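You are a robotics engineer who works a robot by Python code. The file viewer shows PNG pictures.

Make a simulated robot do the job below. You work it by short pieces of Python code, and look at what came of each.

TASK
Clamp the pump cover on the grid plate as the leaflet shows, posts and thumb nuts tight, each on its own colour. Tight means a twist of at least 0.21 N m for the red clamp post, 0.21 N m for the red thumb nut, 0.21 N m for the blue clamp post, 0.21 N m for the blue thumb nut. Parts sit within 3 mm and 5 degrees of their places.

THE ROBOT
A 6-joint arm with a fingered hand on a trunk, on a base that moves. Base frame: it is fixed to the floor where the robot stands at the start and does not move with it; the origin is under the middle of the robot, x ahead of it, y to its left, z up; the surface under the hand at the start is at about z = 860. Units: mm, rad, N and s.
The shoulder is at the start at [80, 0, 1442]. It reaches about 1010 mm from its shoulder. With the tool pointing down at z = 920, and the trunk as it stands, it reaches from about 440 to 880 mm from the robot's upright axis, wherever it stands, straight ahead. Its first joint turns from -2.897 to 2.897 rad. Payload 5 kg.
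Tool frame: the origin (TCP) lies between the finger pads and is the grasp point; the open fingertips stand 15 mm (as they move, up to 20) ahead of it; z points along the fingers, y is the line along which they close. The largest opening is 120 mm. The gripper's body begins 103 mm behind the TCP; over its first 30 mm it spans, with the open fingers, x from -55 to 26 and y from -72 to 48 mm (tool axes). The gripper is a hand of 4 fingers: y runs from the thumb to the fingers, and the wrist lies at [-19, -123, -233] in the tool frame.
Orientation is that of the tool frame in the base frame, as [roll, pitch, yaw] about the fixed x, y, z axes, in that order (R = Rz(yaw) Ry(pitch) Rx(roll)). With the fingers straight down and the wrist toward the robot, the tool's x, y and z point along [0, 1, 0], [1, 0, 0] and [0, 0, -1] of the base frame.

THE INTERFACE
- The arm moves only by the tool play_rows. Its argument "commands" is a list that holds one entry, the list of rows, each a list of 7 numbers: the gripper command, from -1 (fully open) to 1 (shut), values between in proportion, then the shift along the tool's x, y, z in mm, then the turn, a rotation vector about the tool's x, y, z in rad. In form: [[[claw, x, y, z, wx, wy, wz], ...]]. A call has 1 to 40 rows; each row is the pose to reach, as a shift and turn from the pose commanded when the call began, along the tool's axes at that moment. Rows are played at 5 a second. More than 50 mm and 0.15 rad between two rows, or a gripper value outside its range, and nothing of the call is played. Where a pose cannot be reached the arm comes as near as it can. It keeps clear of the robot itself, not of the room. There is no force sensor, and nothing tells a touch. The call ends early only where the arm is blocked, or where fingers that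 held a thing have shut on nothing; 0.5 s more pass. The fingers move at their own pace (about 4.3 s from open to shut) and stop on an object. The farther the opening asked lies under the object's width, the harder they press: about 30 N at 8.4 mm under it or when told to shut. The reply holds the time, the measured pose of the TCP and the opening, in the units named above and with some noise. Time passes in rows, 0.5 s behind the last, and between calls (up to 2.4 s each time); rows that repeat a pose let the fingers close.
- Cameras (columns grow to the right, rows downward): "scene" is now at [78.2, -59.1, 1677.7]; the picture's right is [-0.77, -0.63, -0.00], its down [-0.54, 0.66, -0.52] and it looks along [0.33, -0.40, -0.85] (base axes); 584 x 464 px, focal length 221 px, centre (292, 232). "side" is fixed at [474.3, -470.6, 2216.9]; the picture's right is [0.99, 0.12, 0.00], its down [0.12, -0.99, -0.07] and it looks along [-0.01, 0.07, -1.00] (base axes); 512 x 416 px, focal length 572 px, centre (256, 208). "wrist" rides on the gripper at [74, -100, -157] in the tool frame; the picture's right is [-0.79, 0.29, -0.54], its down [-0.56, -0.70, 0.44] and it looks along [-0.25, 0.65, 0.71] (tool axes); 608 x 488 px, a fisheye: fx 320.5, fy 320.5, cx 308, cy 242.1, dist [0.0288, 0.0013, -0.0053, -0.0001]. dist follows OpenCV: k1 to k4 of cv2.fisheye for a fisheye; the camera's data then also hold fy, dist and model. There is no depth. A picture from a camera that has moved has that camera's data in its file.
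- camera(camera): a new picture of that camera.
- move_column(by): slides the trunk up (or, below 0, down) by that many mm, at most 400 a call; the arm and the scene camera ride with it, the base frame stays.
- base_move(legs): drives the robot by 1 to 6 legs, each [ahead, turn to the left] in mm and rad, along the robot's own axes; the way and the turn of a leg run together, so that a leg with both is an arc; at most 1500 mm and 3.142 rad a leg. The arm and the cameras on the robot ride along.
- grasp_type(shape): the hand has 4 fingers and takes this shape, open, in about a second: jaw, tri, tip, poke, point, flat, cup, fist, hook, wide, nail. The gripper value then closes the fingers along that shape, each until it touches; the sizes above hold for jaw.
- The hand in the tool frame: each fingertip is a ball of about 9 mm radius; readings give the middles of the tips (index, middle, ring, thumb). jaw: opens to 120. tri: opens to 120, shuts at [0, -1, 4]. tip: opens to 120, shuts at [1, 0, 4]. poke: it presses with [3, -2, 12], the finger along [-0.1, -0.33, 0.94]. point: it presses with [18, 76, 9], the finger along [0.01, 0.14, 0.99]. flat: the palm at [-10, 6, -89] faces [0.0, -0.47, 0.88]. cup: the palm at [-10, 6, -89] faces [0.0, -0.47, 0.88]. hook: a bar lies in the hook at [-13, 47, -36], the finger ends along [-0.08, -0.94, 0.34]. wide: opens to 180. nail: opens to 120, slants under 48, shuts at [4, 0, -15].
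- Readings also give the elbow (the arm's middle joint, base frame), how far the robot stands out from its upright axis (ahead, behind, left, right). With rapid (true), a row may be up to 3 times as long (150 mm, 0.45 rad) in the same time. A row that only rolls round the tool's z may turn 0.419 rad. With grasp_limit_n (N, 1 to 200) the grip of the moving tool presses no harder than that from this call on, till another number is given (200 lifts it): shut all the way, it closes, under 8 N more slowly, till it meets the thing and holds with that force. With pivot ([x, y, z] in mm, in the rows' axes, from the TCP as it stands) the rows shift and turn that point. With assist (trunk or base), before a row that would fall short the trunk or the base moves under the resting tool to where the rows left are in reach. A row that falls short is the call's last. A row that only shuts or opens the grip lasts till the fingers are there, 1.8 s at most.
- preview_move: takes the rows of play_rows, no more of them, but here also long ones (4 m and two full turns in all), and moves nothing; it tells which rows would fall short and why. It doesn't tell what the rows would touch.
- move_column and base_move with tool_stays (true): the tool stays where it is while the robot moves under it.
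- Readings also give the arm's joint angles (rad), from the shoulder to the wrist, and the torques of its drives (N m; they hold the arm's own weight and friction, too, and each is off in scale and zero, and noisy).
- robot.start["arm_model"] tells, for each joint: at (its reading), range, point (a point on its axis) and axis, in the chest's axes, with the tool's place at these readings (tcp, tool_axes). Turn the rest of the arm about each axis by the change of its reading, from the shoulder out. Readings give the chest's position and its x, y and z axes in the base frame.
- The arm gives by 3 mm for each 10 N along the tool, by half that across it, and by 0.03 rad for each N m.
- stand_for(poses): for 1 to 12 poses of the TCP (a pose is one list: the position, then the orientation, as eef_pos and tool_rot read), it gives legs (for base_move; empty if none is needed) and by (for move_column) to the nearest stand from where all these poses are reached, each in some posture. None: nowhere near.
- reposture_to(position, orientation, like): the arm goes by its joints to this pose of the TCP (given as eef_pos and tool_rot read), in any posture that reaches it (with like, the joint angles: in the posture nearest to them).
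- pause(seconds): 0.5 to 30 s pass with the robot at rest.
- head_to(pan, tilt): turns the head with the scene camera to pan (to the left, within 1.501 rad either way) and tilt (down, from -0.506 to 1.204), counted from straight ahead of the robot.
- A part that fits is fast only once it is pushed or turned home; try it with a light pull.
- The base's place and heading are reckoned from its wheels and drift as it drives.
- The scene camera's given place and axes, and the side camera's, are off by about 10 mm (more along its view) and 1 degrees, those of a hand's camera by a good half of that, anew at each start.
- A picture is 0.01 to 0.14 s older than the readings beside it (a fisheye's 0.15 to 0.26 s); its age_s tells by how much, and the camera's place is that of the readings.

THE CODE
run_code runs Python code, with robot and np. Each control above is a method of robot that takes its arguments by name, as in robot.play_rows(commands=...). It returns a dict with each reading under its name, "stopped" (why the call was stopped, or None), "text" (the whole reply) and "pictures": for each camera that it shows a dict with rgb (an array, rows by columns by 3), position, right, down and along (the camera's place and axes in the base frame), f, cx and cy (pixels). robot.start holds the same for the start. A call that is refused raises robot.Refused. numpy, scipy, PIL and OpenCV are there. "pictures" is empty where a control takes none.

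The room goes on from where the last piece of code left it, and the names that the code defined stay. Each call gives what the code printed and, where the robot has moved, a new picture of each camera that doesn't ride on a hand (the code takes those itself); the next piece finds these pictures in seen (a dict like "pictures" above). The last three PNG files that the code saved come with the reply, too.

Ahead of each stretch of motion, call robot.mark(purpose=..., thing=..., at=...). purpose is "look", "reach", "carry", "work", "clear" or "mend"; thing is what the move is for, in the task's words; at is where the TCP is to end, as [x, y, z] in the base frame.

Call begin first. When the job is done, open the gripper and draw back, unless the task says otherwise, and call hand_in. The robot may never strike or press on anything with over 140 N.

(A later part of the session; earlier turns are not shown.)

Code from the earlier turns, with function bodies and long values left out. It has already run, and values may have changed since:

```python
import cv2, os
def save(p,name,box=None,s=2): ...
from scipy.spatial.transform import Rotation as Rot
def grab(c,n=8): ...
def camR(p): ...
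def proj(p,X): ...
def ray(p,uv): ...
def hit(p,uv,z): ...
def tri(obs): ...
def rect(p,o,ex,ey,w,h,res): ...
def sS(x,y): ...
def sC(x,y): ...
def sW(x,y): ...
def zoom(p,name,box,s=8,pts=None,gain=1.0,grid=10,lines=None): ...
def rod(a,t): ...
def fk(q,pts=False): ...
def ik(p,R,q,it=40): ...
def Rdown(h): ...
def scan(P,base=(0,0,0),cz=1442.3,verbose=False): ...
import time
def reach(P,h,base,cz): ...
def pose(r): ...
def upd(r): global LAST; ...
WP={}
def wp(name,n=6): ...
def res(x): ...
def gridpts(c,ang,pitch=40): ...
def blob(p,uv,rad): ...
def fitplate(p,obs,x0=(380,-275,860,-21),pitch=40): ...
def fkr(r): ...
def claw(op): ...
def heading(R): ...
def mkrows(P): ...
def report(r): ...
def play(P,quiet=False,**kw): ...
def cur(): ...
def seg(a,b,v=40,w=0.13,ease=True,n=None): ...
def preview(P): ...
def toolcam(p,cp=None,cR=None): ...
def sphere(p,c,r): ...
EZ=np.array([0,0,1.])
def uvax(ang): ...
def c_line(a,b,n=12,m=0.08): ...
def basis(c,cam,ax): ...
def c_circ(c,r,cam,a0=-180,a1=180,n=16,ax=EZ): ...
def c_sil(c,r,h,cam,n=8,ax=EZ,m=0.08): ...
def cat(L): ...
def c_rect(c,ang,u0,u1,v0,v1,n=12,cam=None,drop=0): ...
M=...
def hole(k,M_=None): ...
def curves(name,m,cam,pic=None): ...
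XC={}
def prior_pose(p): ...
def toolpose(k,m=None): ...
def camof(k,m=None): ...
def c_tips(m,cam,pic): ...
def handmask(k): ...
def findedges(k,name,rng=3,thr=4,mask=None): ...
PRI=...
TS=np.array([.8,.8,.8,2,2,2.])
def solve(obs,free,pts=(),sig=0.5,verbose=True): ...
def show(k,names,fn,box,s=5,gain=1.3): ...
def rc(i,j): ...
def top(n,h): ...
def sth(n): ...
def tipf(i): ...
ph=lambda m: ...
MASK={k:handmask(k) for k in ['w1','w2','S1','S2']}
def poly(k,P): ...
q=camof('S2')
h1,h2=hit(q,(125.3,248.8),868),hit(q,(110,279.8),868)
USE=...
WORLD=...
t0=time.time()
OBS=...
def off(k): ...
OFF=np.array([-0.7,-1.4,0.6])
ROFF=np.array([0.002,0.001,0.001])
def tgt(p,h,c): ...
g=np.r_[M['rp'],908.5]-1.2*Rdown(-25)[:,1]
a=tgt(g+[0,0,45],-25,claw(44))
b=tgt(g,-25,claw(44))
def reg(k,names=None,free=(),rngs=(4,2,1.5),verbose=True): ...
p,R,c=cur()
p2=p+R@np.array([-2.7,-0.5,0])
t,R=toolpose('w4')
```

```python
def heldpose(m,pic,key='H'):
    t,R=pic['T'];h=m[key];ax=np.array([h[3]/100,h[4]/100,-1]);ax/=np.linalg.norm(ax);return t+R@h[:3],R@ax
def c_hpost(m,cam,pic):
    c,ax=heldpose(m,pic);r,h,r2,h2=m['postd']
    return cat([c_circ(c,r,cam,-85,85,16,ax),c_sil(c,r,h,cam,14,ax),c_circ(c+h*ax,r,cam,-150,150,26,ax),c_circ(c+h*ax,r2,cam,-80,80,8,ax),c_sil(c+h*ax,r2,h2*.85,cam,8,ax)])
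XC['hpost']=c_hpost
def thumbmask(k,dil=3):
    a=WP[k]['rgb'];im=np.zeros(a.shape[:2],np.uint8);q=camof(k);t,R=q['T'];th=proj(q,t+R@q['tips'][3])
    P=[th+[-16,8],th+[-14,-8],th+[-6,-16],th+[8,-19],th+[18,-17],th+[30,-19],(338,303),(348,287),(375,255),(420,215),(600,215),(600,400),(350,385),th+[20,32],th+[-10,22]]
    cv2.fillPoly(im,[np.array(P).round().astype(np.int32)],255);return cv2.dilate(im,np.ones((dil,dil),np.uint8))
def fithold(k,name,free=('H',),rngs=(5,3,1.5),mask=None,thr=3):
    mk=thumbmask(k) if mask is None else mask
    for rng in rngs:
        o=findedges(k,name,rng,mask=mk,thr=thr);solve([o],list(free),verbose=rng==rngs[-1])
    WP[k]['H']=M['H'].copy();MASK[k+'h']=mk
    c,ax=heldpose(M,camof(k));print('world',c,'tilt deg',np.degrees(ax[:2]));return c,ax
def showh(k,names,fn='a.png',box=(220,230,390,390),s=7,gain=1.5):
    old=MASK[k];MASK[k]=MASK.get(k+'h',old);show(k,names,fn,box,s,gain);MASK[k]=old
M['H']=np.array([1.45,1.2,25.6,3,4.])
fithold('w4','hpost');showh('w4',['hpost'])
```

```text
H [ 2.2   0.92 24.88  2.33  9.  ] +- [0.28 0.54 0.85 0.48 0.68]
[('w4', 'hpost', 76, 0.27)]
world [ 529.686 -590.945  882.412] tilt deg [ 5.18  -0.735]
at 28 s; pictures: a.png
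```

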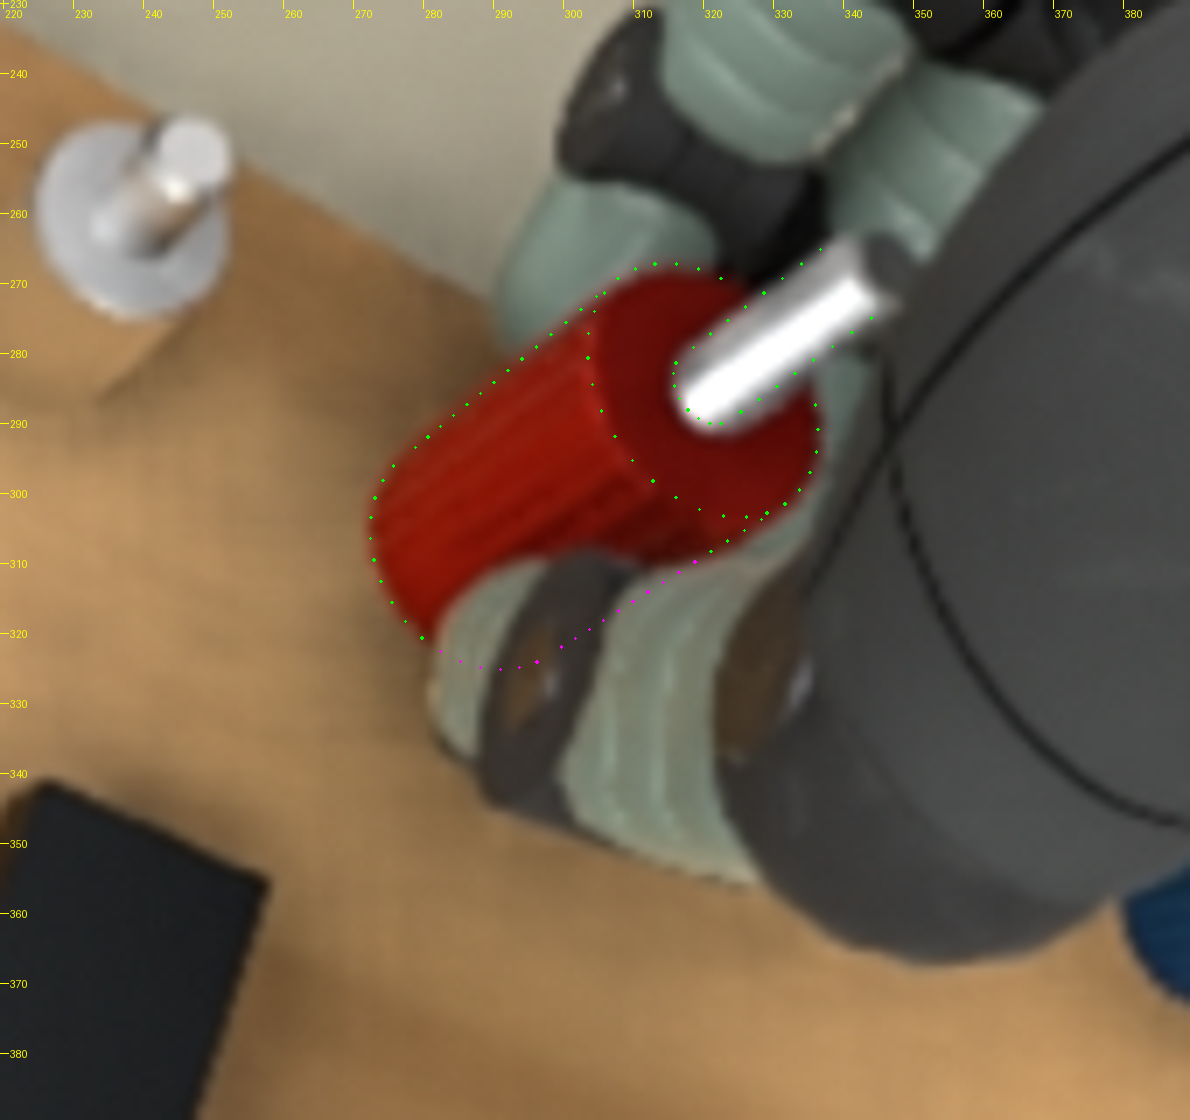

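```python
robot.mark(purpose='carry',thing='red clamp post',at=(hole('C1')+[0,0,27]).round(1).tolist())
p,R,c=cur()
play([(p+[0,0,z],R,1.0) for z in (3,8,15,24,32)])
wp('w5');MASK['w5']=handmask('w5');cv2.circle(MASK['w5'],(285,308),30,255,-1);reg('w5',['rack','s1','st1','st2'])
fithold('w5','hpost',rngs=(6,4,3,1.5));showh('w5',['hpost'])
```

```text
t 29.4 stop None cmd [ 527.2 -591.7  939.9] h -25.1 | eef-cmd [ 0.7 -0.2  0.3] [-0.  1.  4.] | fk-cmd [ 0.8 -0.5 -0.9] [-1. -0.  5.]
   gap 10.5 tips [[14.0, 20.6, 4.6], [-12.8, -0.7, -0.3], [-33.4, -5.6, -77.3], [-1.6, -12.6, 0.7]] tq [0.83, 26.28, 0.41, 11.35, 0.42, 1.28, 0.24] q [-1.196, 0.529, 0.0, 1.112, 0.168, -1.012, -0.283] cz 1518.8
Tw5 [-0.53  0.07 -0.44 -0.4  -0.7   0.15] +- [0.11 0.08 0.18 1.13 1.56 0.78]
[('w5', 'rack', 68, 0.17), ('w5', 's1', 20, 0.1), ('w5', 'st1', 32, 0.11), ('w5', 'st2', 24, 0.12)]
H [  3.9    4.28  20.58   7.75 -10.2 ] +- [0.39 0.73 1.26 0.65 0.82]
[('w5', 'hpost', 48, 0.41)]
world [ 533.201 -590.432  919.164] tilt deg [-3.492  6.592]
at 29 s; pictures: scene, side, a.png
```

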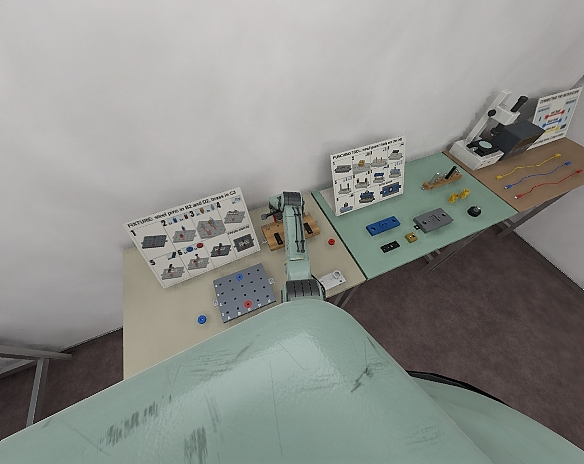

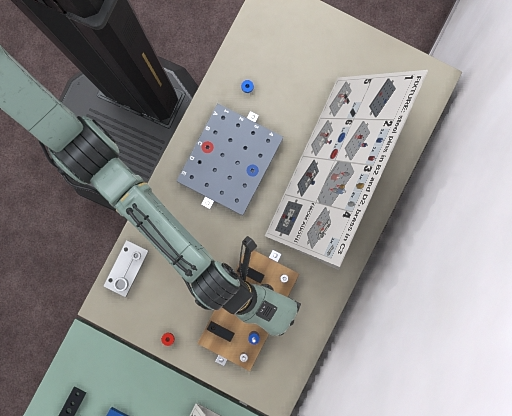

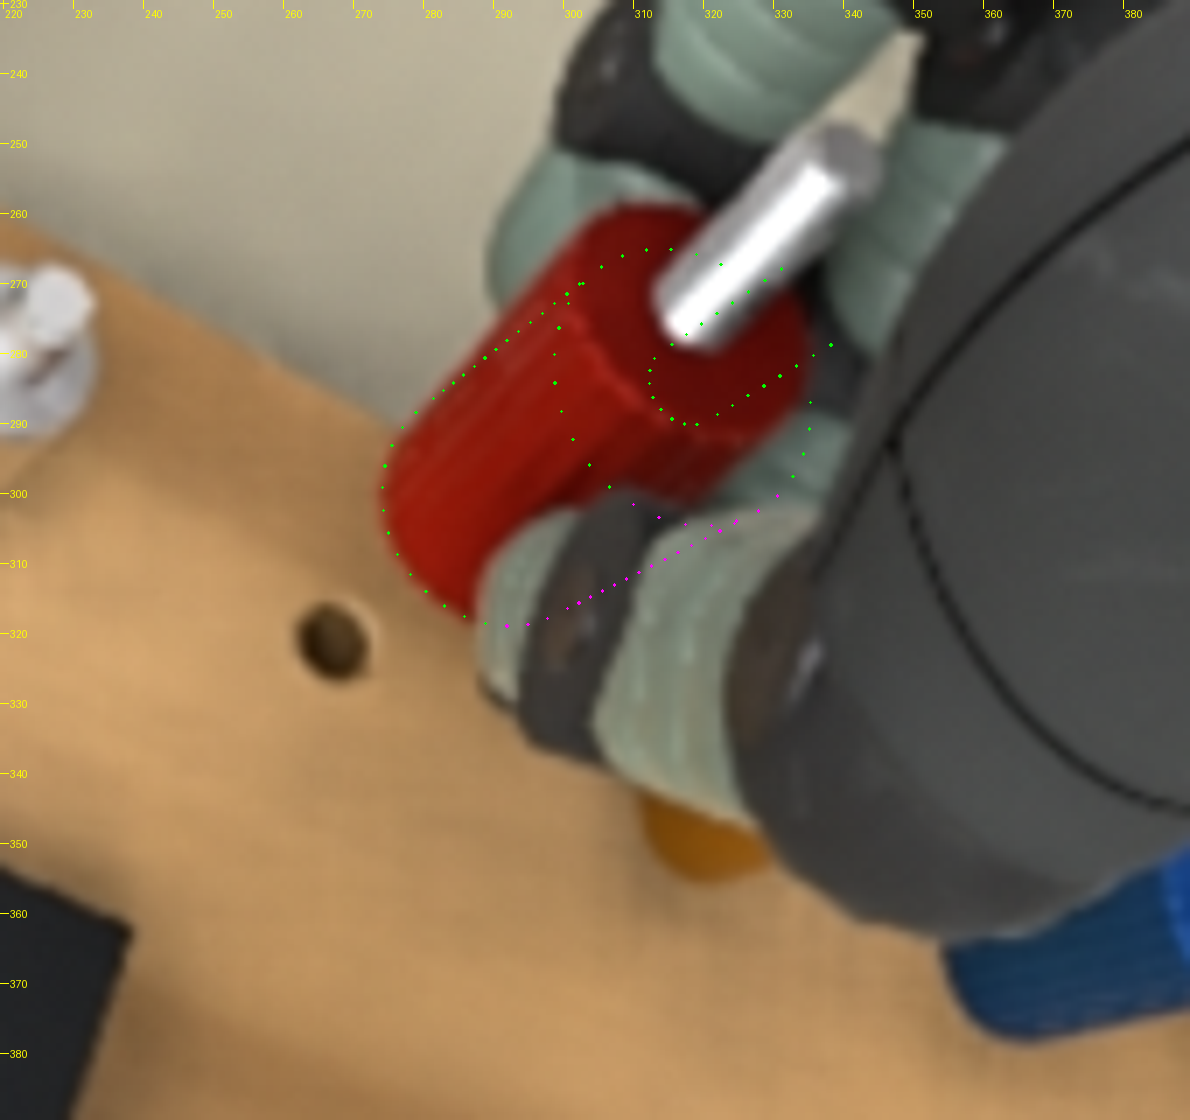

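```python
wp('w6');MASK['w6']=MASK['w5'];reg('w6',['rack','s1','st1','st2'])
def hp(h): return lambda m,q:heldpose(m,q)[0]+h*heldpose(m,q)[1]
M['H']=np.array([3,1,25,0,30.])
solve([],['H'],[('w5',hp(39),(318,275)),('w5',hp(64.3),(339.5,252.5)),('w5',hp(0),(291,304))])
fithold('w5','hpost',rngs=(4,3,2,1.5))
fithold('w6','hpost',rngs=(4,3,2,1.5));showh('w6',['hpost'])
C2=grab('scene',8);zoom(C2,'b.png',(250,180,310,250),12,gain=1.2)
```

```text
Tw6 [-0.52  0.05 -0.47 -0.32 -0.6   0.1 ] +- [0.1  0.08 0.17 1.11 1.54 0.78]
[('w6', 'rack', 68, 0.14), ('w6', 's1', 20, 0.1), ('w6', 'st1', 32, 0.11), ('w6', 'st2', 24, 0.13)]
H [-2.29 11.56 34.99 11.18 17.4 ] +- [3.48 5.5  9.26 2.3  6.4 ]
[]
[array([0.1, 0.2]), array([-0. , -0.1]), array([-0.1, -0.1])]
H [ 2.65  4.31 23.93 11.33 15.31] +- [0.26 0.48 0.77 0.5  0.71]
[('w5', 'hpost', 75, 0.32)]
world [ 532.711 -591.583  915.818] tilt deg [10.42   2.333]
H [ 2.58  4.21 23.84 11.85 15.53] +- [0.27 0.49 0.81 0.5  0.72]
[('w6', 'hpost', 75, 0.36)]
world [ 532.607 -591.629  915.875] tilt deg [10.652  2.538]
at 29 s; pictures: a.png, b.png
```

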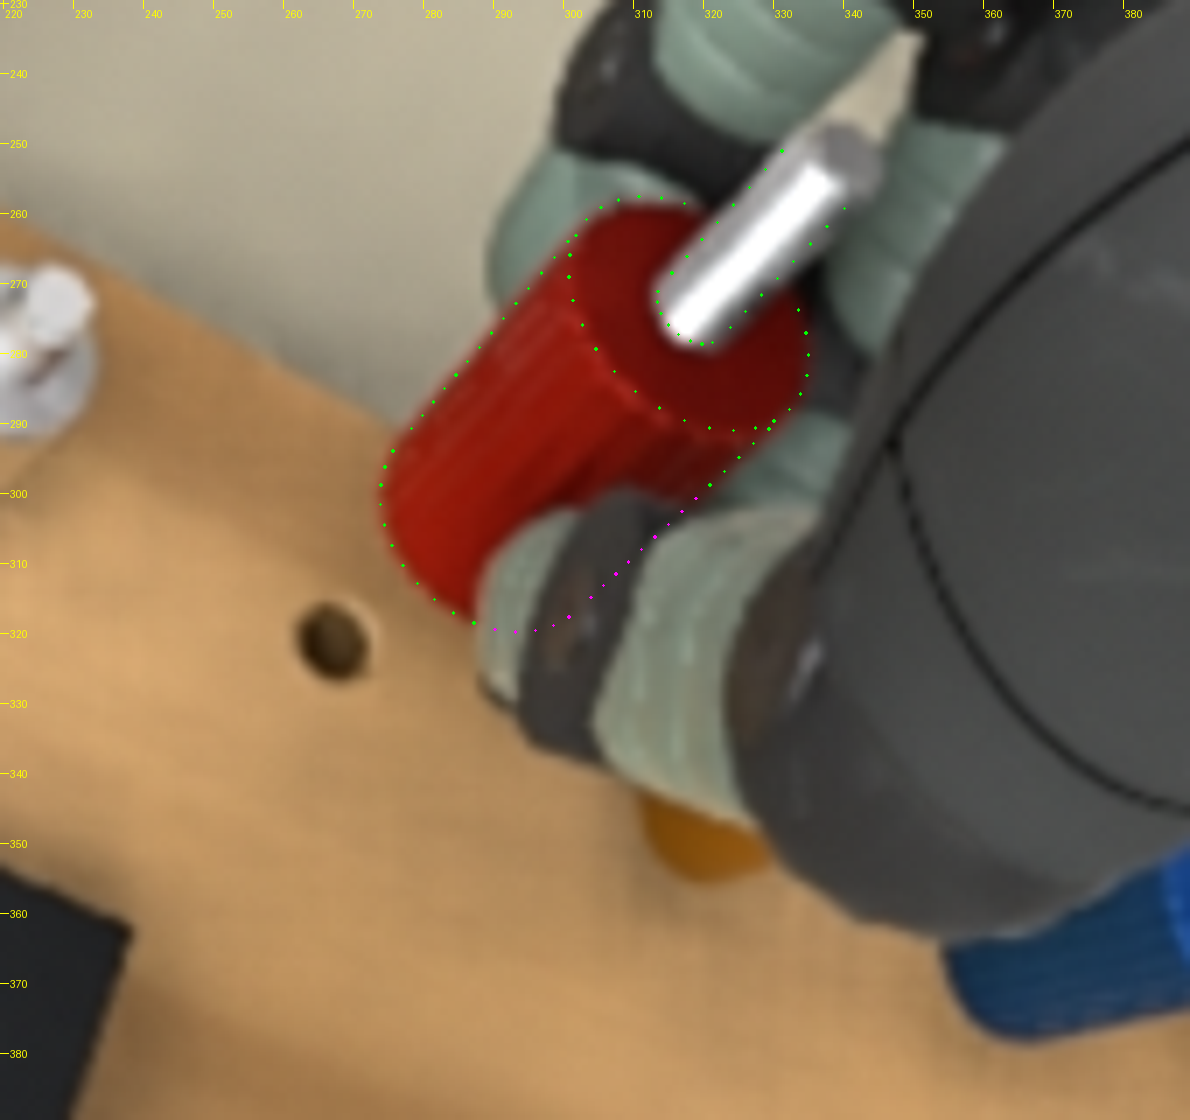

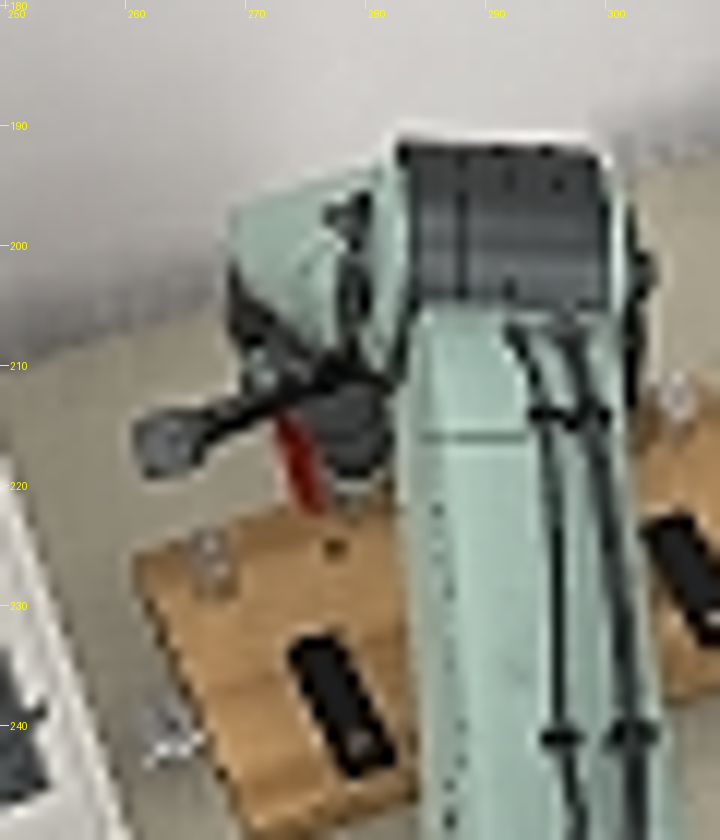

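```python
def align(a,b):
    c=np.cross(a,b);s=np.linalg.norm(c);return Rot.from_rotvec(c/max(s,1e-12)*np.arctan2(s,a@b)).as_matrix()
def Rz(d): return Rot.from_euler('z',d,degrees=True).as_matrix()
def moved(P,c,Q,c2,cl=None):
    # rigid move of commanded pose P: rotate by Q about c, and bring c to c2
    return (c2+Q@(P[0]-c),Q@P[1],P[2] if cl is None else cl)
c,ax=heldpose(M,camof('w6'))
b=moved(cur(),c,align(ax,EZ),np.r_[M['rp'],c[2]+4])
play(seg(cur(),b,n=4))
wp('w7');MASK['w7']=MASK['w5'];reg('w7',['rack','s1','st1','st2'])
fithold('w7','hpost',rngs=(4,3,2,1.5));showh('w7',['hpost'])
```

```text
t 30.7 stop None cmd [ 519.8 -592.8  942.5] h -25.6 | eef-cmd [-0.2 -0.8  0.9] [-4. -1.  2.] | fk-cmd [-0.6  0.4 -1.1] [-3.  1.  4.]
   gap 10.0 tips [[12.3, 21.3, 5.6], [-12.2, -1.3, -0.2], [-33.4, -5.6, -77.3], [1.1, -13.7, 1.4]] tq [0.66, 24.8, 0.67, 11.61, 0.75, 1.33, 0.23] q [-1.126, 0.438, 0.0, 1.196, 0.389, -0.913, -0.393] cz 1518.8
Tw7 [-0.65 -0.41 -0.19 -0.73 -0.4   0.05] +- [0.12 0.08 0.16 1.14 1.53 0.83]
[('w7', 'rack', 64, 0.11), ('w7', 's1', 20, 0.33), ('w7', 'st1', 32, 0.1), ('w7', 'st2', 24, 0.09)]
H [ 2.98  4.52 23.83 11.72 15.25] +- [0.27 0.53 0.83 0.57 0.88]
[('w7', 'hpost', 69, 0.33)]
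world [ 528.87  -591.466  919.834] tilt deg [-0.157  0.109]
at 31 s; pictures: scene, side, a.png
```

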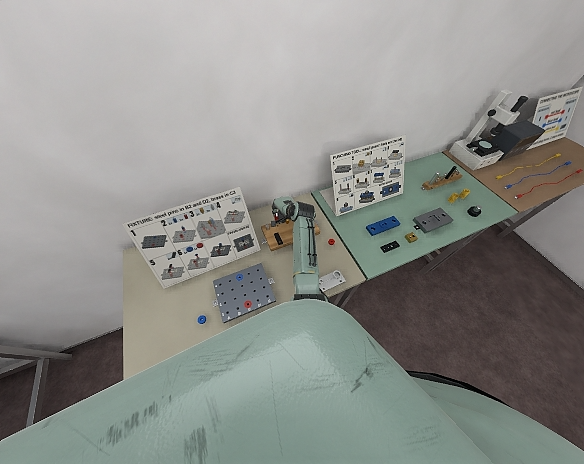

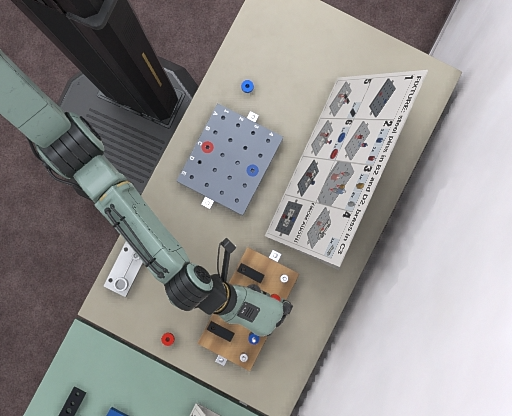

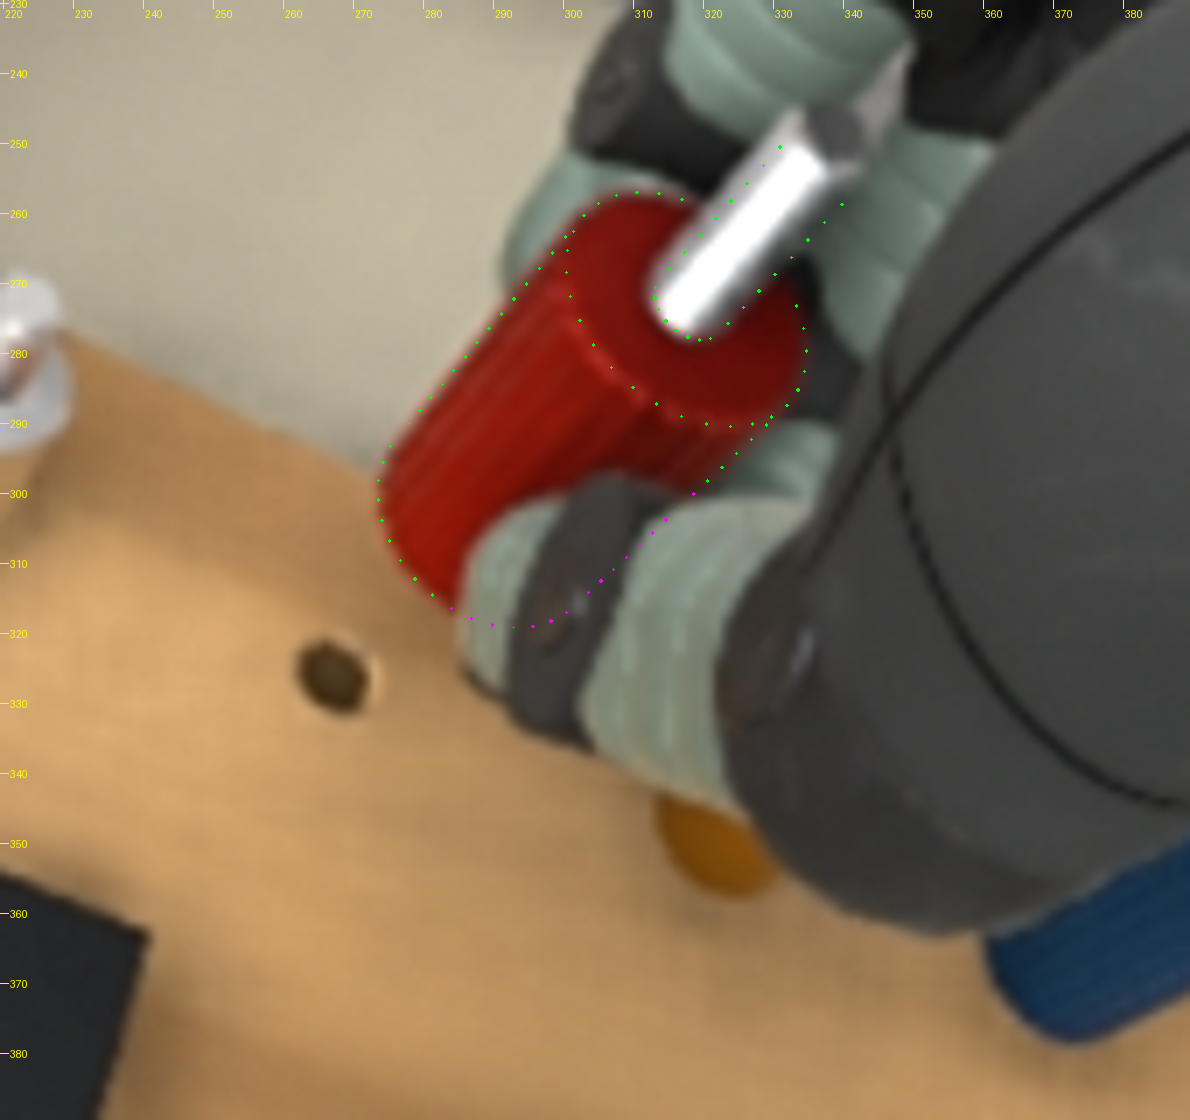

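```python
LTR=tri([(camof('S2'),sS(872,765)),(camof('w1'),sW(619,259))]);LBR=tri([(camof('S2'),sS(612,650)),(camof('w1'),sW(297,600)),(camof('w2'),sW(168,744))]);print(LTR,LBR)
LTR=LTR[0];LBR=LBR[0]
HS=[((0,20,0),20),((0,-25,0),15),((0,45,-35),25),((-10,45,-75),35),((-15,10,-110),50),((0,-45,-50),30),((74,-103,-160),28),((-19,-70,-170),55),((-19,-123,-233),65)]
def clear(P):
    u=-uvax(M['plate'][3])[0];e=LTR-LBR;h=np.linalg.norm(e);e=e/h;best=1e9
    for p,R,c in P:
        for s,r in HS:
            x=p+R@np.array(s)-LBR;best=min(best,np.linalg.norm(x-u*np.clip(x@u,0,430)-e*np.clip(x@e,0,h))-r)
    return round(best,1)
def ikpath(P,dz=0,verbose=False):
    q=np.array(LAST['joint angles'],float);A=np.array(LAST['chest axes']).T;c=np.array(LAST['chest position'])+[0,0,dz];ms=[]
    for p,R,_ in P:
        q,ok,m=ik(A.T@(p-c),A.T@R,q);ms.append(round(float(m),2) if ok else -9)
        if verbose: print(round(heading(R)),q,ms[-1])
    return ms
def bez(a,b,ctrl,v=38,w=0.135,rend=1.0,dh=None,rstart=0.0):
    P=np.array([a[0]]+list(ctrl)+[b[0]],float)
    def B(t):
        Q=P
        while len(Q)>1: Q=Q[:-1]*(1-t)+Q[1:]*t
        return Q[0]
    ts=np.linspace(0,1,200);X=np.array([B(t) for t in ts]);L=np.r_[0,np.cumsum(np.linalg.norm(np.diff(X,axis=0),axis=1))]
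    if dh is None: dh=(heading(b[1])-heading(a[1])+180)%360-180
    rv=Rot.from_matrix(Rz(-dh)@b[1]@a[1].T).as_rotvec()
    for n in range(2,200):
        out=[]
        for i in range(1,n+1):
            s=i/n;e=0.25*s+0.75*(3*s*s-2*s**3);sr=np.clip((s-rstart)/(rend-rstart),0,1);er=0.75*sr+0.25*(3*sr*sr-2*sr**3)
            out.append((B(np.interp(e*L[-1],L,ts)),Rz(dh*er)@Rot.from_rotvec(rv*er).as_matrix()@a[1],b[2]))
        Z=[a]+out
        if max(np.linalg.norm(x[0]-y[0]) for x,y in zip(Z,Z[1:]))<=v and max(np.linalg.norm(Rot.from_matrix(x[1]@y[1].T).as_rotvec()) for x,y in zip(Z,Z[1:]))<=w: return out
c,ax=heldpose(M,camof('w7'))
sw=[moved(cur(),c,Rz(h+25.6),hole('C1')+[0,0,5]) for h in list(range(-20,130,10))+list(range(120,-150,-10))]
ms=ikpath(sw);print([(round(heading(x[1])),m) for x,m in zip(sw,ms)][15:])
b=moved(cur(),c,Rz(70+25.6),hole('C1')+[0,0,34])
P=bez(cur(),b,[cur()[0]+[-70,10,60],b[0]+[20,-60,70]],v=45,w=0.145)
print(len(P),clear(P),ikpath(P),[(x[0]+x[1]@M['H'][:3]).round() for x in P])
preview(P+[moved(cur(),c,Rz(h+25.6),hole('C1')+[0,0,5]) for h in range(100,-130,-15)]);
```

```text
(array([ 635.404, -499.263, 1122.272]), [array([ 0.18, -0.99]), array([1.47, 1.16])]) (array([ 489.829, -453.8  ,  869.805]), [array([-0.02,  0.15]), array([0.15, 0.24]), array([-0.78, -0.33])])
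[(120, -0.2), (110, -0.15), (100, -0.1), (90, -0.04), (80, 0.04), (70, 0.12), (60, 0.21), (50, 0.31), (40, 0.42), (30, 0.54), (20, 0.67), (10, 0.62), (0, 0.57), (-10, 0.54), (-20, 0.52), (-30, 0.51), (-40, 0.53), (-50, 0.55), (-60, 0.59), (-70, 0.53), (-80, 0.38), (-90, 0.24), (-100, 0.12), (-110, 0.02), (-120, -0.07), (-130, -0.15), (-140, -0.21)]
13 70.2 [1.02, 0.91, 0.79, 0.67, 0.55, 0.44, 0.35, 0.27, 0.21, 0.16, 0.12, 0.09, 0.06] [array([ 520., -587.,  928.]), array([ 503., -576.,  939.]), array([ 483., -556.,  949.]), array([ 462., -528.,  957.]), array([ 440., -495.,  962.]), array([ 419., -458.,  964.]), array([ 399., -419.,  963.]), array([ 380., -381.,  959.]), array([ 363., -346.,  952.]), array([ 349., -314.,  943.]), array([ 338., -290.,  931.]), array([ 331., -273.,  919.]), array([ 327., -264.,  911.])]
would fall short: row 14, 15, 29 (row 14: joint 5 at its end (1 is at the shoulder); short by 17.0 mm and 0.332 rad; no clear posture reaches the last pose from here; it does with the base -100.0 mm ahead and 0.0 to the left; it does with the tool turned by [0.209, -0.14, 0.035] rad about the base axes; with assist the robot looks for a place from which the rows are in reach)
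fingertips at the last pose, as now bent (base frame): [[325.0, -282.0, 903.0], [318.0, -248.0, 901.0], [302.0, -219.0, 975.0], [335.0, -246.0, 900.0]]
at 31 s; pictures: scene, side
```

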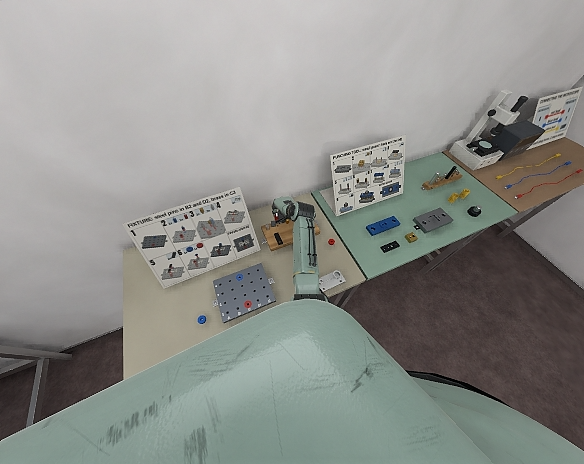

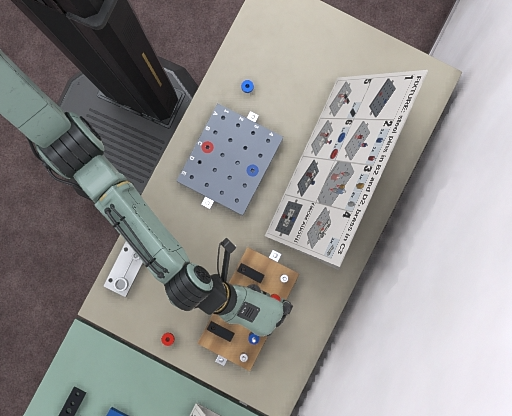

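```python
b=moved(cur(),c,Rz(62+25.6),hole('C1')+[0,0,26])
P=bez(cur(),b,[cur()[0]+[-70,10,60],b[0]+[20,-60,70]],v=42,w=0.13)
play(P)
def hmask(k,r=30,c=(287,305)):
    MASK[k]=handmask(k);cv2.line(MASK[k],c,(335,270),255,2*r)
wp('w8');hmask('w8',20)
reg('w8',['holes','rings','plate'],rngs=(6,3,1.5))
fithold('w8','hpost',rngs=(4,3,2,1.5));showh('w8',['hpost','holes','rings'])
show('w8',USE['w8'],'b.png',(0,0,608,488),2)
```

```text
t 34.0 stop None cmd [ 328.2 -273.6  924.9] h 62.0 | eef-cmd [ 0.6 -2.7 -1.9] [3. 2. 3.] | fk-cmd [-0.1 -1.8 -1.7] [1. 4. 1.]
   gap 10.0 tips [[13.9, 21.8, 4.4], [-12.9, 1.5, 2.8], [-33.4, -5.6, -77.3], [-1.0, -11.6, 0.8]] tq [0.91, 14.11, 0.95, 9.24, 1.52, -0.47, 0.3] q [-1.26, 0.098, 0.0, 1.623, 0.815, -1.859, -1.471] cz 1519.8
Tw8 [ 1.66  1.13 -0.18  1.52  0.47 -3.61] +- [0.14 0.16 0.28 1.56 1.74 1.27]
[('w8', 'holes', 21, 0.58), ('w8', 'rings', 1, 1.01), ('w8', 'plate', 44, 0.29)]
H [ 4.87  3.22 20.44  9.48 10.9 ] +- [0.24 0.49 0.72 0.44 0.69]
[('w8', 'hpost', 78, 0.29)]
world [ 326.737 -265.67   904.13 ] tilt deg [ 0.252 -3.061]
at 34 s; pictures: scene, side, a.png, b.png
```

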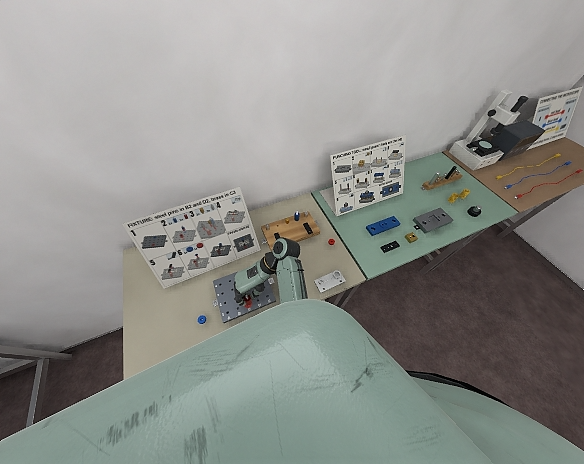

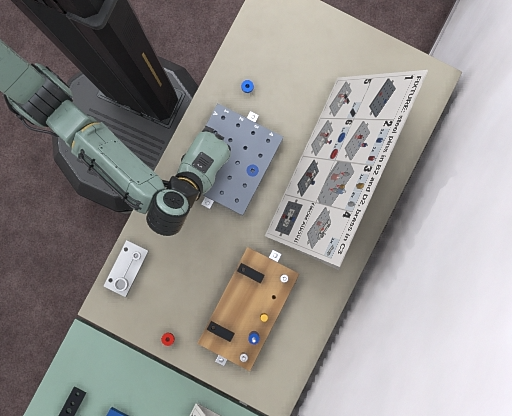

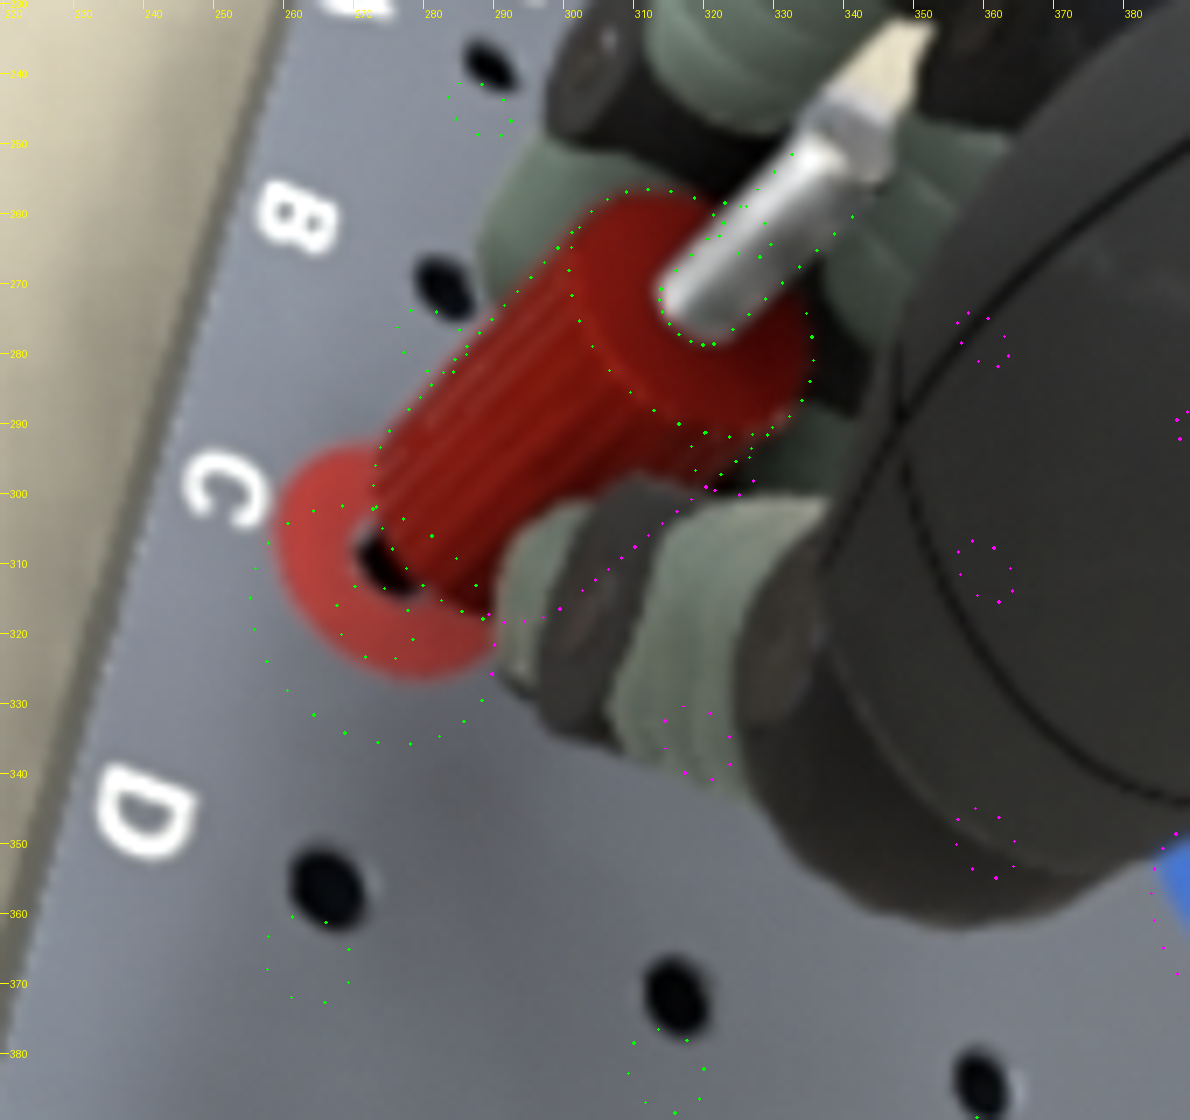

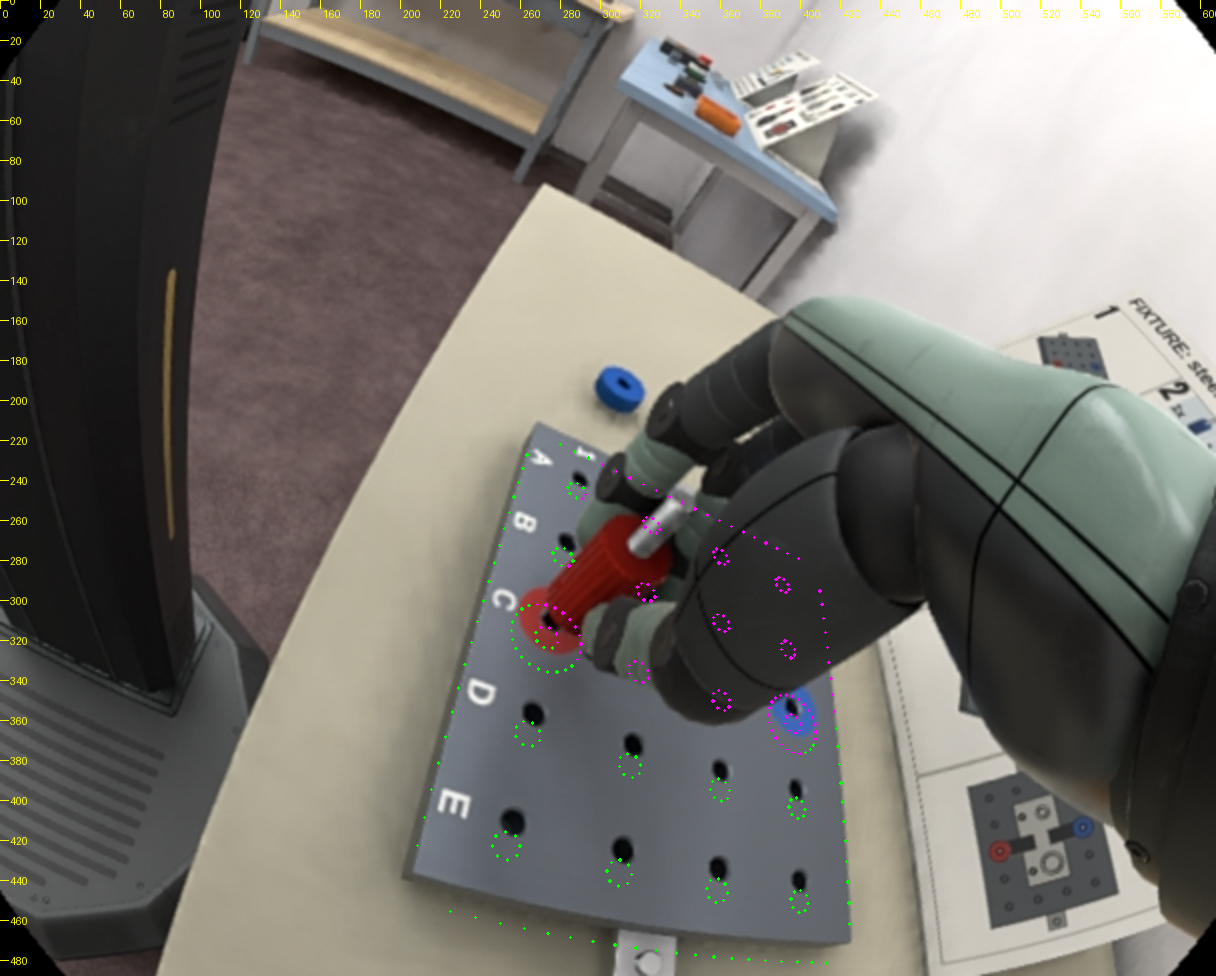

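```python
h8={'A1':(289.5,239),'B1':(283,271),'D1':(266.5,356.5),'D2':(316,372),'D3':(359.5,384.5),'D4':(397.5,394),'E1':(256,410.5),'E2':(311,424.5),'E3':(359,434),'E4':(399,440),'C4':(395.5,353)}
TS0=TS.copy();TS=np.array([10,10,10,20,20,20.])
solve([],['Tw8'],[('w8',(lambda m,q,k=k:hole(k,m)),np.array(v)) for k,v in h8.items()])
reg('w8',['holes','rings','plate'],rngs=(2,1.5));TS=TS0.copy()
print(WP['w8']['age_s'])
for k in ['w4','w5','w6','w7']: OBS[k]=[o for o in OBS[k] if o['name']!='rp']
OBS['w3']=[o for o in OBS['w3'] if o['name']!='tips']
KS=['w1','w2','w3','w5','w7','w8']
Msave={k:v.copy() for k,v in M.items()}
PRI['pitch']=(np.array([40.]),np.array([2.]))
solve(sum([OBS[k] for k in KS+['S2']],[]),WORLD+['pitch','wf','sf']+['T'+k for k in KS])
```

```text
Tw8 [-1.84 -6.55  0.52 -4.57 -0.62 -8.62] +- [0.32 0.28 0.61 4.31 5.44 2.27]
[]
[array([-0., -0.]), array([-0., -0.]), array([-0.2, -0.3]), array([0. , 0.2]), array([0.4, 0.2]), array([0.1, 0.2]), array([0.1, 0.2]), array([-0. , -0.1]), array([-0.3, -0.3]), array([ 0. , -0.2]), array([-0.1,  0.1])]
Tw8 [-1.16 -6.72 -0.68  0.17 -1.77 -7.14] +- [0.12 0.13 0.32 2.31 3.1  1.14]
[('w8', 'holes', 73, 0.64), ('w8', 'rings', 13, 0.59), ('w8', 'plate', 53, 0.12)]
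0.192
he [-0.6  -6.99 -3.82  2.55  2.13  0.82] +- [0.52 0.83 0.93 1.62 1.38 2.62]
side [-2.   -8.65  5.17  0.75 -0.53  6.82] +- [7.08 6.65 9.7  4.94 5.26 2.69]
plate [ 384.22 -280.37  876.73  -20.03] +- [1.02 0.89 1.45 0.16]
pdim [-105.51  105.28  -88.05   88.5     4.37   14.25] +- [0.47 0.39 0.35 0.33 0.05 0.11]
rack [ 472.99 -623.27  882.5   -20.12] +- [0.66 0.76 1.35 0.16]
rdim [125.86  68.35] +- [0.46 0.26]
rp [ 528.76 -590.1 ] +- [0.8  0.74]
bp [ 493.51 -684.68] +- [0.73 1.  ]
br [ 511.4  -637.38] +- [0.76 0.86]
s1 [ 546.09 -542.81] +- [0.9  0.67]
s2 [ 476.32 -732.37] +- [0.69 1.13]
st1 [ 467.9  -541.    -20.02] +- [0.71 0.56 0.2 ]
st2 [ 415.88 -683.28  -20.09] +- [0.6  0.88 0.29]
std [31.1  10.9   9.44 19.    5.  ] +- [ 0.12  0.07  0.22 20.   20.  ]
postd [12.2  39.25  3.47 25.34] +- [0.09 0.57 0.13 0.7 ]
pind [ 8.84 23.86  3.8  10.  ] +- [ 0.06  0.35 20.   20.  ]
cov [ 174.4  -568.85  870.86  -18.59] +- [ 2.48  1.07 10.93  0.34]
covd [60.21 29.04  4.64 20.13] +- [0.56 0.35 0.27 0.48]
bn [402.45 -99.69 873.9 ] +- [ 1.79  4.97 17.06]
rn [ 295.1  -719.57  871.9 ] +- [ 2.39  3.18 17.27]
nutd [14.7   4.92  9.79] +- [0.33 0.28 2.92]
tipr [8.82] +- [0.23]
tipo [ 0.08 -0.23 -0.02] +- [0.38 0.38 0.4 ]
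pitch [40.22] +- [0.15]
wf [-1.83] +- [1.9]
sf [-1.22] +- [6.99]
Tw1 [-0.08  0.07  0.64  0.74  0.42 -0.17] +- [0.54 0.48 0.63 1.46 1.63 1.12]
Tw2 [ 1.23  0.79 -0.55 -0.16 -1.22  1.1 ] +- [0.42 0.39 0.41 1.39 1.58 1.07]
Tw3 [-0.4   0.21  0.58  1.33  0.34  0.24] +- [0.4  0.39 0.43 1.28 1.51 1.08]
Tw5 [-0.43  0.11 -0.46  0.04 -0.9   0.53] +- [0.39 0.38 0.4  1.36 1.64 1.12]
Tw7 [-0.38 -0.29 -0.05 -1.14 -0.21  0.36] +- [0.41 0.38 0.42 1.38 1.62 1.15]
Tw8 [ 0.09 -0.92 -0.17 -1.6  -0.62 -3.06] +- [0.74 0.73 0.64 1.61 1.7  1.43]
[('w1', 'holes', 77, 0.18), ('w1', 'rings', 24, 0.2), ('w1', 'plate', 42, 0.07), ('w1', 'rack', 71, 0.1), ('w1', 'rp', 58, 0.16), ('w1', 'br', 36, 0.18), ('w1', 's1', 20, 0.17), ('w1', 'st1', 32, 0.12), ('w1', 'st2', 12, 0.11), ('w1', 'tips', 28, 0.33), ('w2', 'rack', 73, 0.14), ('w2', 'rp', 53, 0.2), ('w2', 's1', 20, 0.13), ('w2', 's2', 17, 0.17), ('w2', 'st1', 32, 0.06), ('w2', 'st2', 28, 0.08), ('w2', 'plate', 2, 0.05), ('w2', 'tips', 28, 0.34), ('w3', 'rack', 67, 0.12), ('w3', 'rp', 15, 0.18), ('w3', 's1', 19, 0.26), ('w3', 'st1', 32, 0.11), ('w3', 'st2', 23, 0.1), ('w3', 's2', 20, 0.28), ('w5', 'rack', 68, 0.16), ('w5', 's1', 20, 0.1), ('w5', 'st1', 32, 0.11), ('w5', 'st2', 24, 0.11), ('w7', 'rack', 64, 0.09), ('w7', 's1', 20, 0.3), ('w7', 'st1', 32, 0.09), ('w7', 'st2', 24, 0.09), ('w8', 'holes', 73, 0.32), ('w8', 'rings', 13, 0.45), ('w8', 'plate', 53, 0.1), ('S2', 'holes', 160, 0.17), ('S2', 'rings', 48, 0.09), ('S2', 'plate', 80, 0.17), ('S2', 'rack', 61, 0.12), ('S2', 'bp', 56, 0.08), ('S2', 's1', 20, 0.1), ('S2', 's2', 20, 0.05), ('S2', 'st1', 9, 0.05), ('S2', 'st2', 32, 0.09), ('S2', 'cov', 68, 0.03), ('S2', 'bn', 34, 0.08), ('S2', 'rn', 34, 0.07)]
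at 34 s; pictures: none, as the robot has not moved
```

```python
M['hz']=np.array([0.8])
XC['hl']=lambda m,cam,pic:cat([c_circ(hole(L+j,m)-m['hz'][0]*EZ,m['pdim'][4],cam,n=12) for L in 'ABCDE' for j in '1234'])
for k in USE: USE[k]=['hl' if n=='holes' else n for n in USE[k]]
USE['w3']=['rack','rp','s1','st1','st2','bp'];USE['w8']+=['bn']
cv2.circle(MASK['w8'],(310,194),15,0,-1);cv2.circle(MASK['w8'],(266,315),14,0,-1);cv2.circle(MASK['w8'],(275,310),8,255,-1)
WORLD+=['hz'];PRI['pitch']=(np.array([40.]),np.array([0.05]))
def ba(KS,rng=1.5,verbose=True,extra=()):
    for k in KS+['S2']: OBS[k]=[findedges(k,n,rng) for n in USE[k]]
    solve(sum([OBS[k] for k in KS+['S2']],[]),WORLD+list(extra)+['pitch','wf','sf']+['T'+k for k in KS],verbose=verbose)
ba(KS,2.5,False);ba(KS)
show('w8',USE['w8'],'b.png',(190,170,440,488),4.5)
fithold('w8','hpost',rngs=(3,2,1.5));showh('w8',['hpost','rings'])
print(hole('C1'),[(k,off(k)) for k in KS[1:]])
```

```text
he [-0.65 -7.52 -4.17  2.9   1.56 -0.59] +- [0.51 0.74 0.88 1.57 1.35 2.4 ]
side [-1.54 -9.48  2.75  1.29  0.39  8.68] +- [6.38 5.92 9.47 4.4  4.78 2.38]
plate [ 383.48 -281.38  878.65  -19.94] +- [0.9  0.56 1.03 0.14]
pdim [-104.73  104.83  -87.74   87.98    4.29   14.21] +- [0.31 0.16 0.17 0.18 0.04 0.1 ]
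rack [ 472.38 -622.47  884.09  -20.01] +- [0.58 0.64 1.08 0.14]
rdim [125.23  68.01] +- [0.34 0.19]
rp [ 527.72 -589.2 ] +- [0.62 0.63]
bp [ 493.12 -683.78] +- [0.62 0.78]
br [ 510.69 -636.48] +- [0.65 0.71]
s1 [ 545.05 -542.34] +- [0.67 0.6 ]
s2 [ 475.96 -731.16] +- [0.68 0.89]
st1 [ 467.18 -540.59  -19.94] +- [0.58 0.53 0.2 ]
st2 [ 415.66 -682.27  -20.  ] +- [0.59 0.73 0.28]
std [30.93 10.85  9.37 19.    5.  ] +- [ 0.09  0.07  0.22 20.   20.  ]
postd [12.1  40.24  3.48 24.29] +- [0.08 0.36 0.11 0.6 ]
pind [ 8.79 23.42  3.8  10.  ] +- [ 0.05  0.41 20.   20.  ]
cov [ 175.22 -568.89  872.86  -18.48] +- [ 2.41  1.06 10.77  0.34]
covd [59.91 28.9   4.61 20.03] +- [0.53 0.33 0.27 0.47]
bn [ 401.19 -101.32  875.03] +- [1.29 0.82 1.15]
rn [ 297.24 -716.49  885.85] +- [ 2.2   2.9  15.87]
nutd [14.45  4.45  9.67] +- [0.18 0.23 0.47]
tipr [8.94] +- [0.22]
tipo [ 0.05 -0.25 -0.02] +- [0.38 0.38 0.4 ]
hz [0.66] +- [0.21]
pitch [40.03] +- [0.05]
wf [-1.63] +- [1.79]
sf [0.62] +- [6.93]
Tw1 [ 0.23  0.26 -0.06  0.86  0.15  0.16] +- [0.52 0.46 0.52 1.44 1.63 1.1 ]
Tw2 [ 1.08  0.76 -0.74  0.51 -0.88  1.31] +- [0.4  0.39 0.4  1.4  1.59 1.08]
Tw3 [-0.62  0.19  0.82  1.13 -0.02  0.16] +- [0.38 0.39 0.42 1.3  1.52 1.1 ]
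Tw5 [-0.59  0.11 -0.39  0.02 -0.93  0.71] +- [0.38 0.38 0.4  1.36 1.64 1.12]
Tw7 [-0.32 -0.24  0.16 -0.95 -0.31  0.51] +- [0.4  0.38 0.41 1.37 1.61 1.15]
Tw8 [ 0.24 -1.06  0.2  -2.11 -1.14 -3.64] +- [0.72 0.71 0.61 1.56 1.67 1.34]
[('w1', 'hl', 117, 0.19), ('w1', 'rings', 24, 0.1), ('w1', 'plate', 42, 0.06), ('w1', 'rack', 71, 0.11), ('w1', 'rp', 58, 0.19), ('w1', 'br', 36, 0.18), ('w1', 's1', 20, 0.19), ('w1', 'st1', 32, 0.1), ('w1', 'st2', 12, 0.1), ('w1', 'tips', 25, 0.32), ('w2', 'rack', 74, 0.13), ('w2', 'rp', 52, 0.17), ('w2', 's1', 20, 0.14), ('w2', 's2', 17, 0.22), ('w2', 'st1', 32, 0.05), ('w2', 'st2', 28, 0.09), ('w2', 'plate', 2, 0.12), ('w2', 'tips', 28, 0.31), ('w3', 'rack', 66, 0.12), ('w3', 'rp', 15, 0.16), ('w3', 's1', 20, 0.26), ('w3', 'st1', 32, 0.09), ('w3', 'st2', 23, 0.12), ('w3', 'bp', 23, 0.34), ('w5', 'rack', 68, 0.14), ('w5', 's1', 20, 0.1), ('w5', 'st1', 32, 0.11), ('w5', 'st2', 24, 0.12), ('w7', 'rack', 64, 0.1), ('w7', 's1', 20, 0.26), ('w7', 'st1', 32, 0.1), ('w7', 'st2', 24, 0.08), ('w8', 'hl', 109, 0.36), ('w8', 'rings', 12, 0.26), ('w8', 'plate', 53, 0.12), ('w8', 'bn', 34, 0.17), ('S2', 'hl', 240, 0.2), ('S2', 'rings', 48, 0.09), ('S2', 'plate', 80, 0.16), ('S2', 'rack', 61, 0.11), ('S2', 'bp', 56, 0.09), ('S2', 's1', 20, 0.08), ('S2', 's2', 20, 0.06), ('S2', 'st1', 9, 0.08), ('S2', 'st2', 32, 0.07), ('S2', 'cov', 68, 0.03), ('S2', 'bn', 34, 0.12), ('S2', 'rn', 34, 0.11)]
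H [ 5.83  1.72 19.48 10.15  8.53] +- [0.26 0.5  0.79 0.44 0.64]
[('w8', 'hpost', 78, 0.27)]
world [ 323.829 -268.983  905.295] tilt deg [-0.805 -3.863]
[ 327.037 -260.903  878.646] [('w2', (array([ 0.021, -1.491,  0.095]), array([0.004, 0.002, 0.003]))), ('w3', (array([1.329, 0.457, 0.39 ]), array([0.001, 0.001, 0.005]))), ('w5', (array([ 0.397, -0.37 , -0.116]), array([-0.   , -0.001,  0.005]))), ('w7', (array([-0.317, -0.189,  0.092]), array([-0.004, -0.   ,  0.004]))), ('w8', (array([ 0.719, -3.135, -1.418]), array([-0.   ,  0.002, -0.001])))]
at 34 s; pictures: b.png, a.png
```

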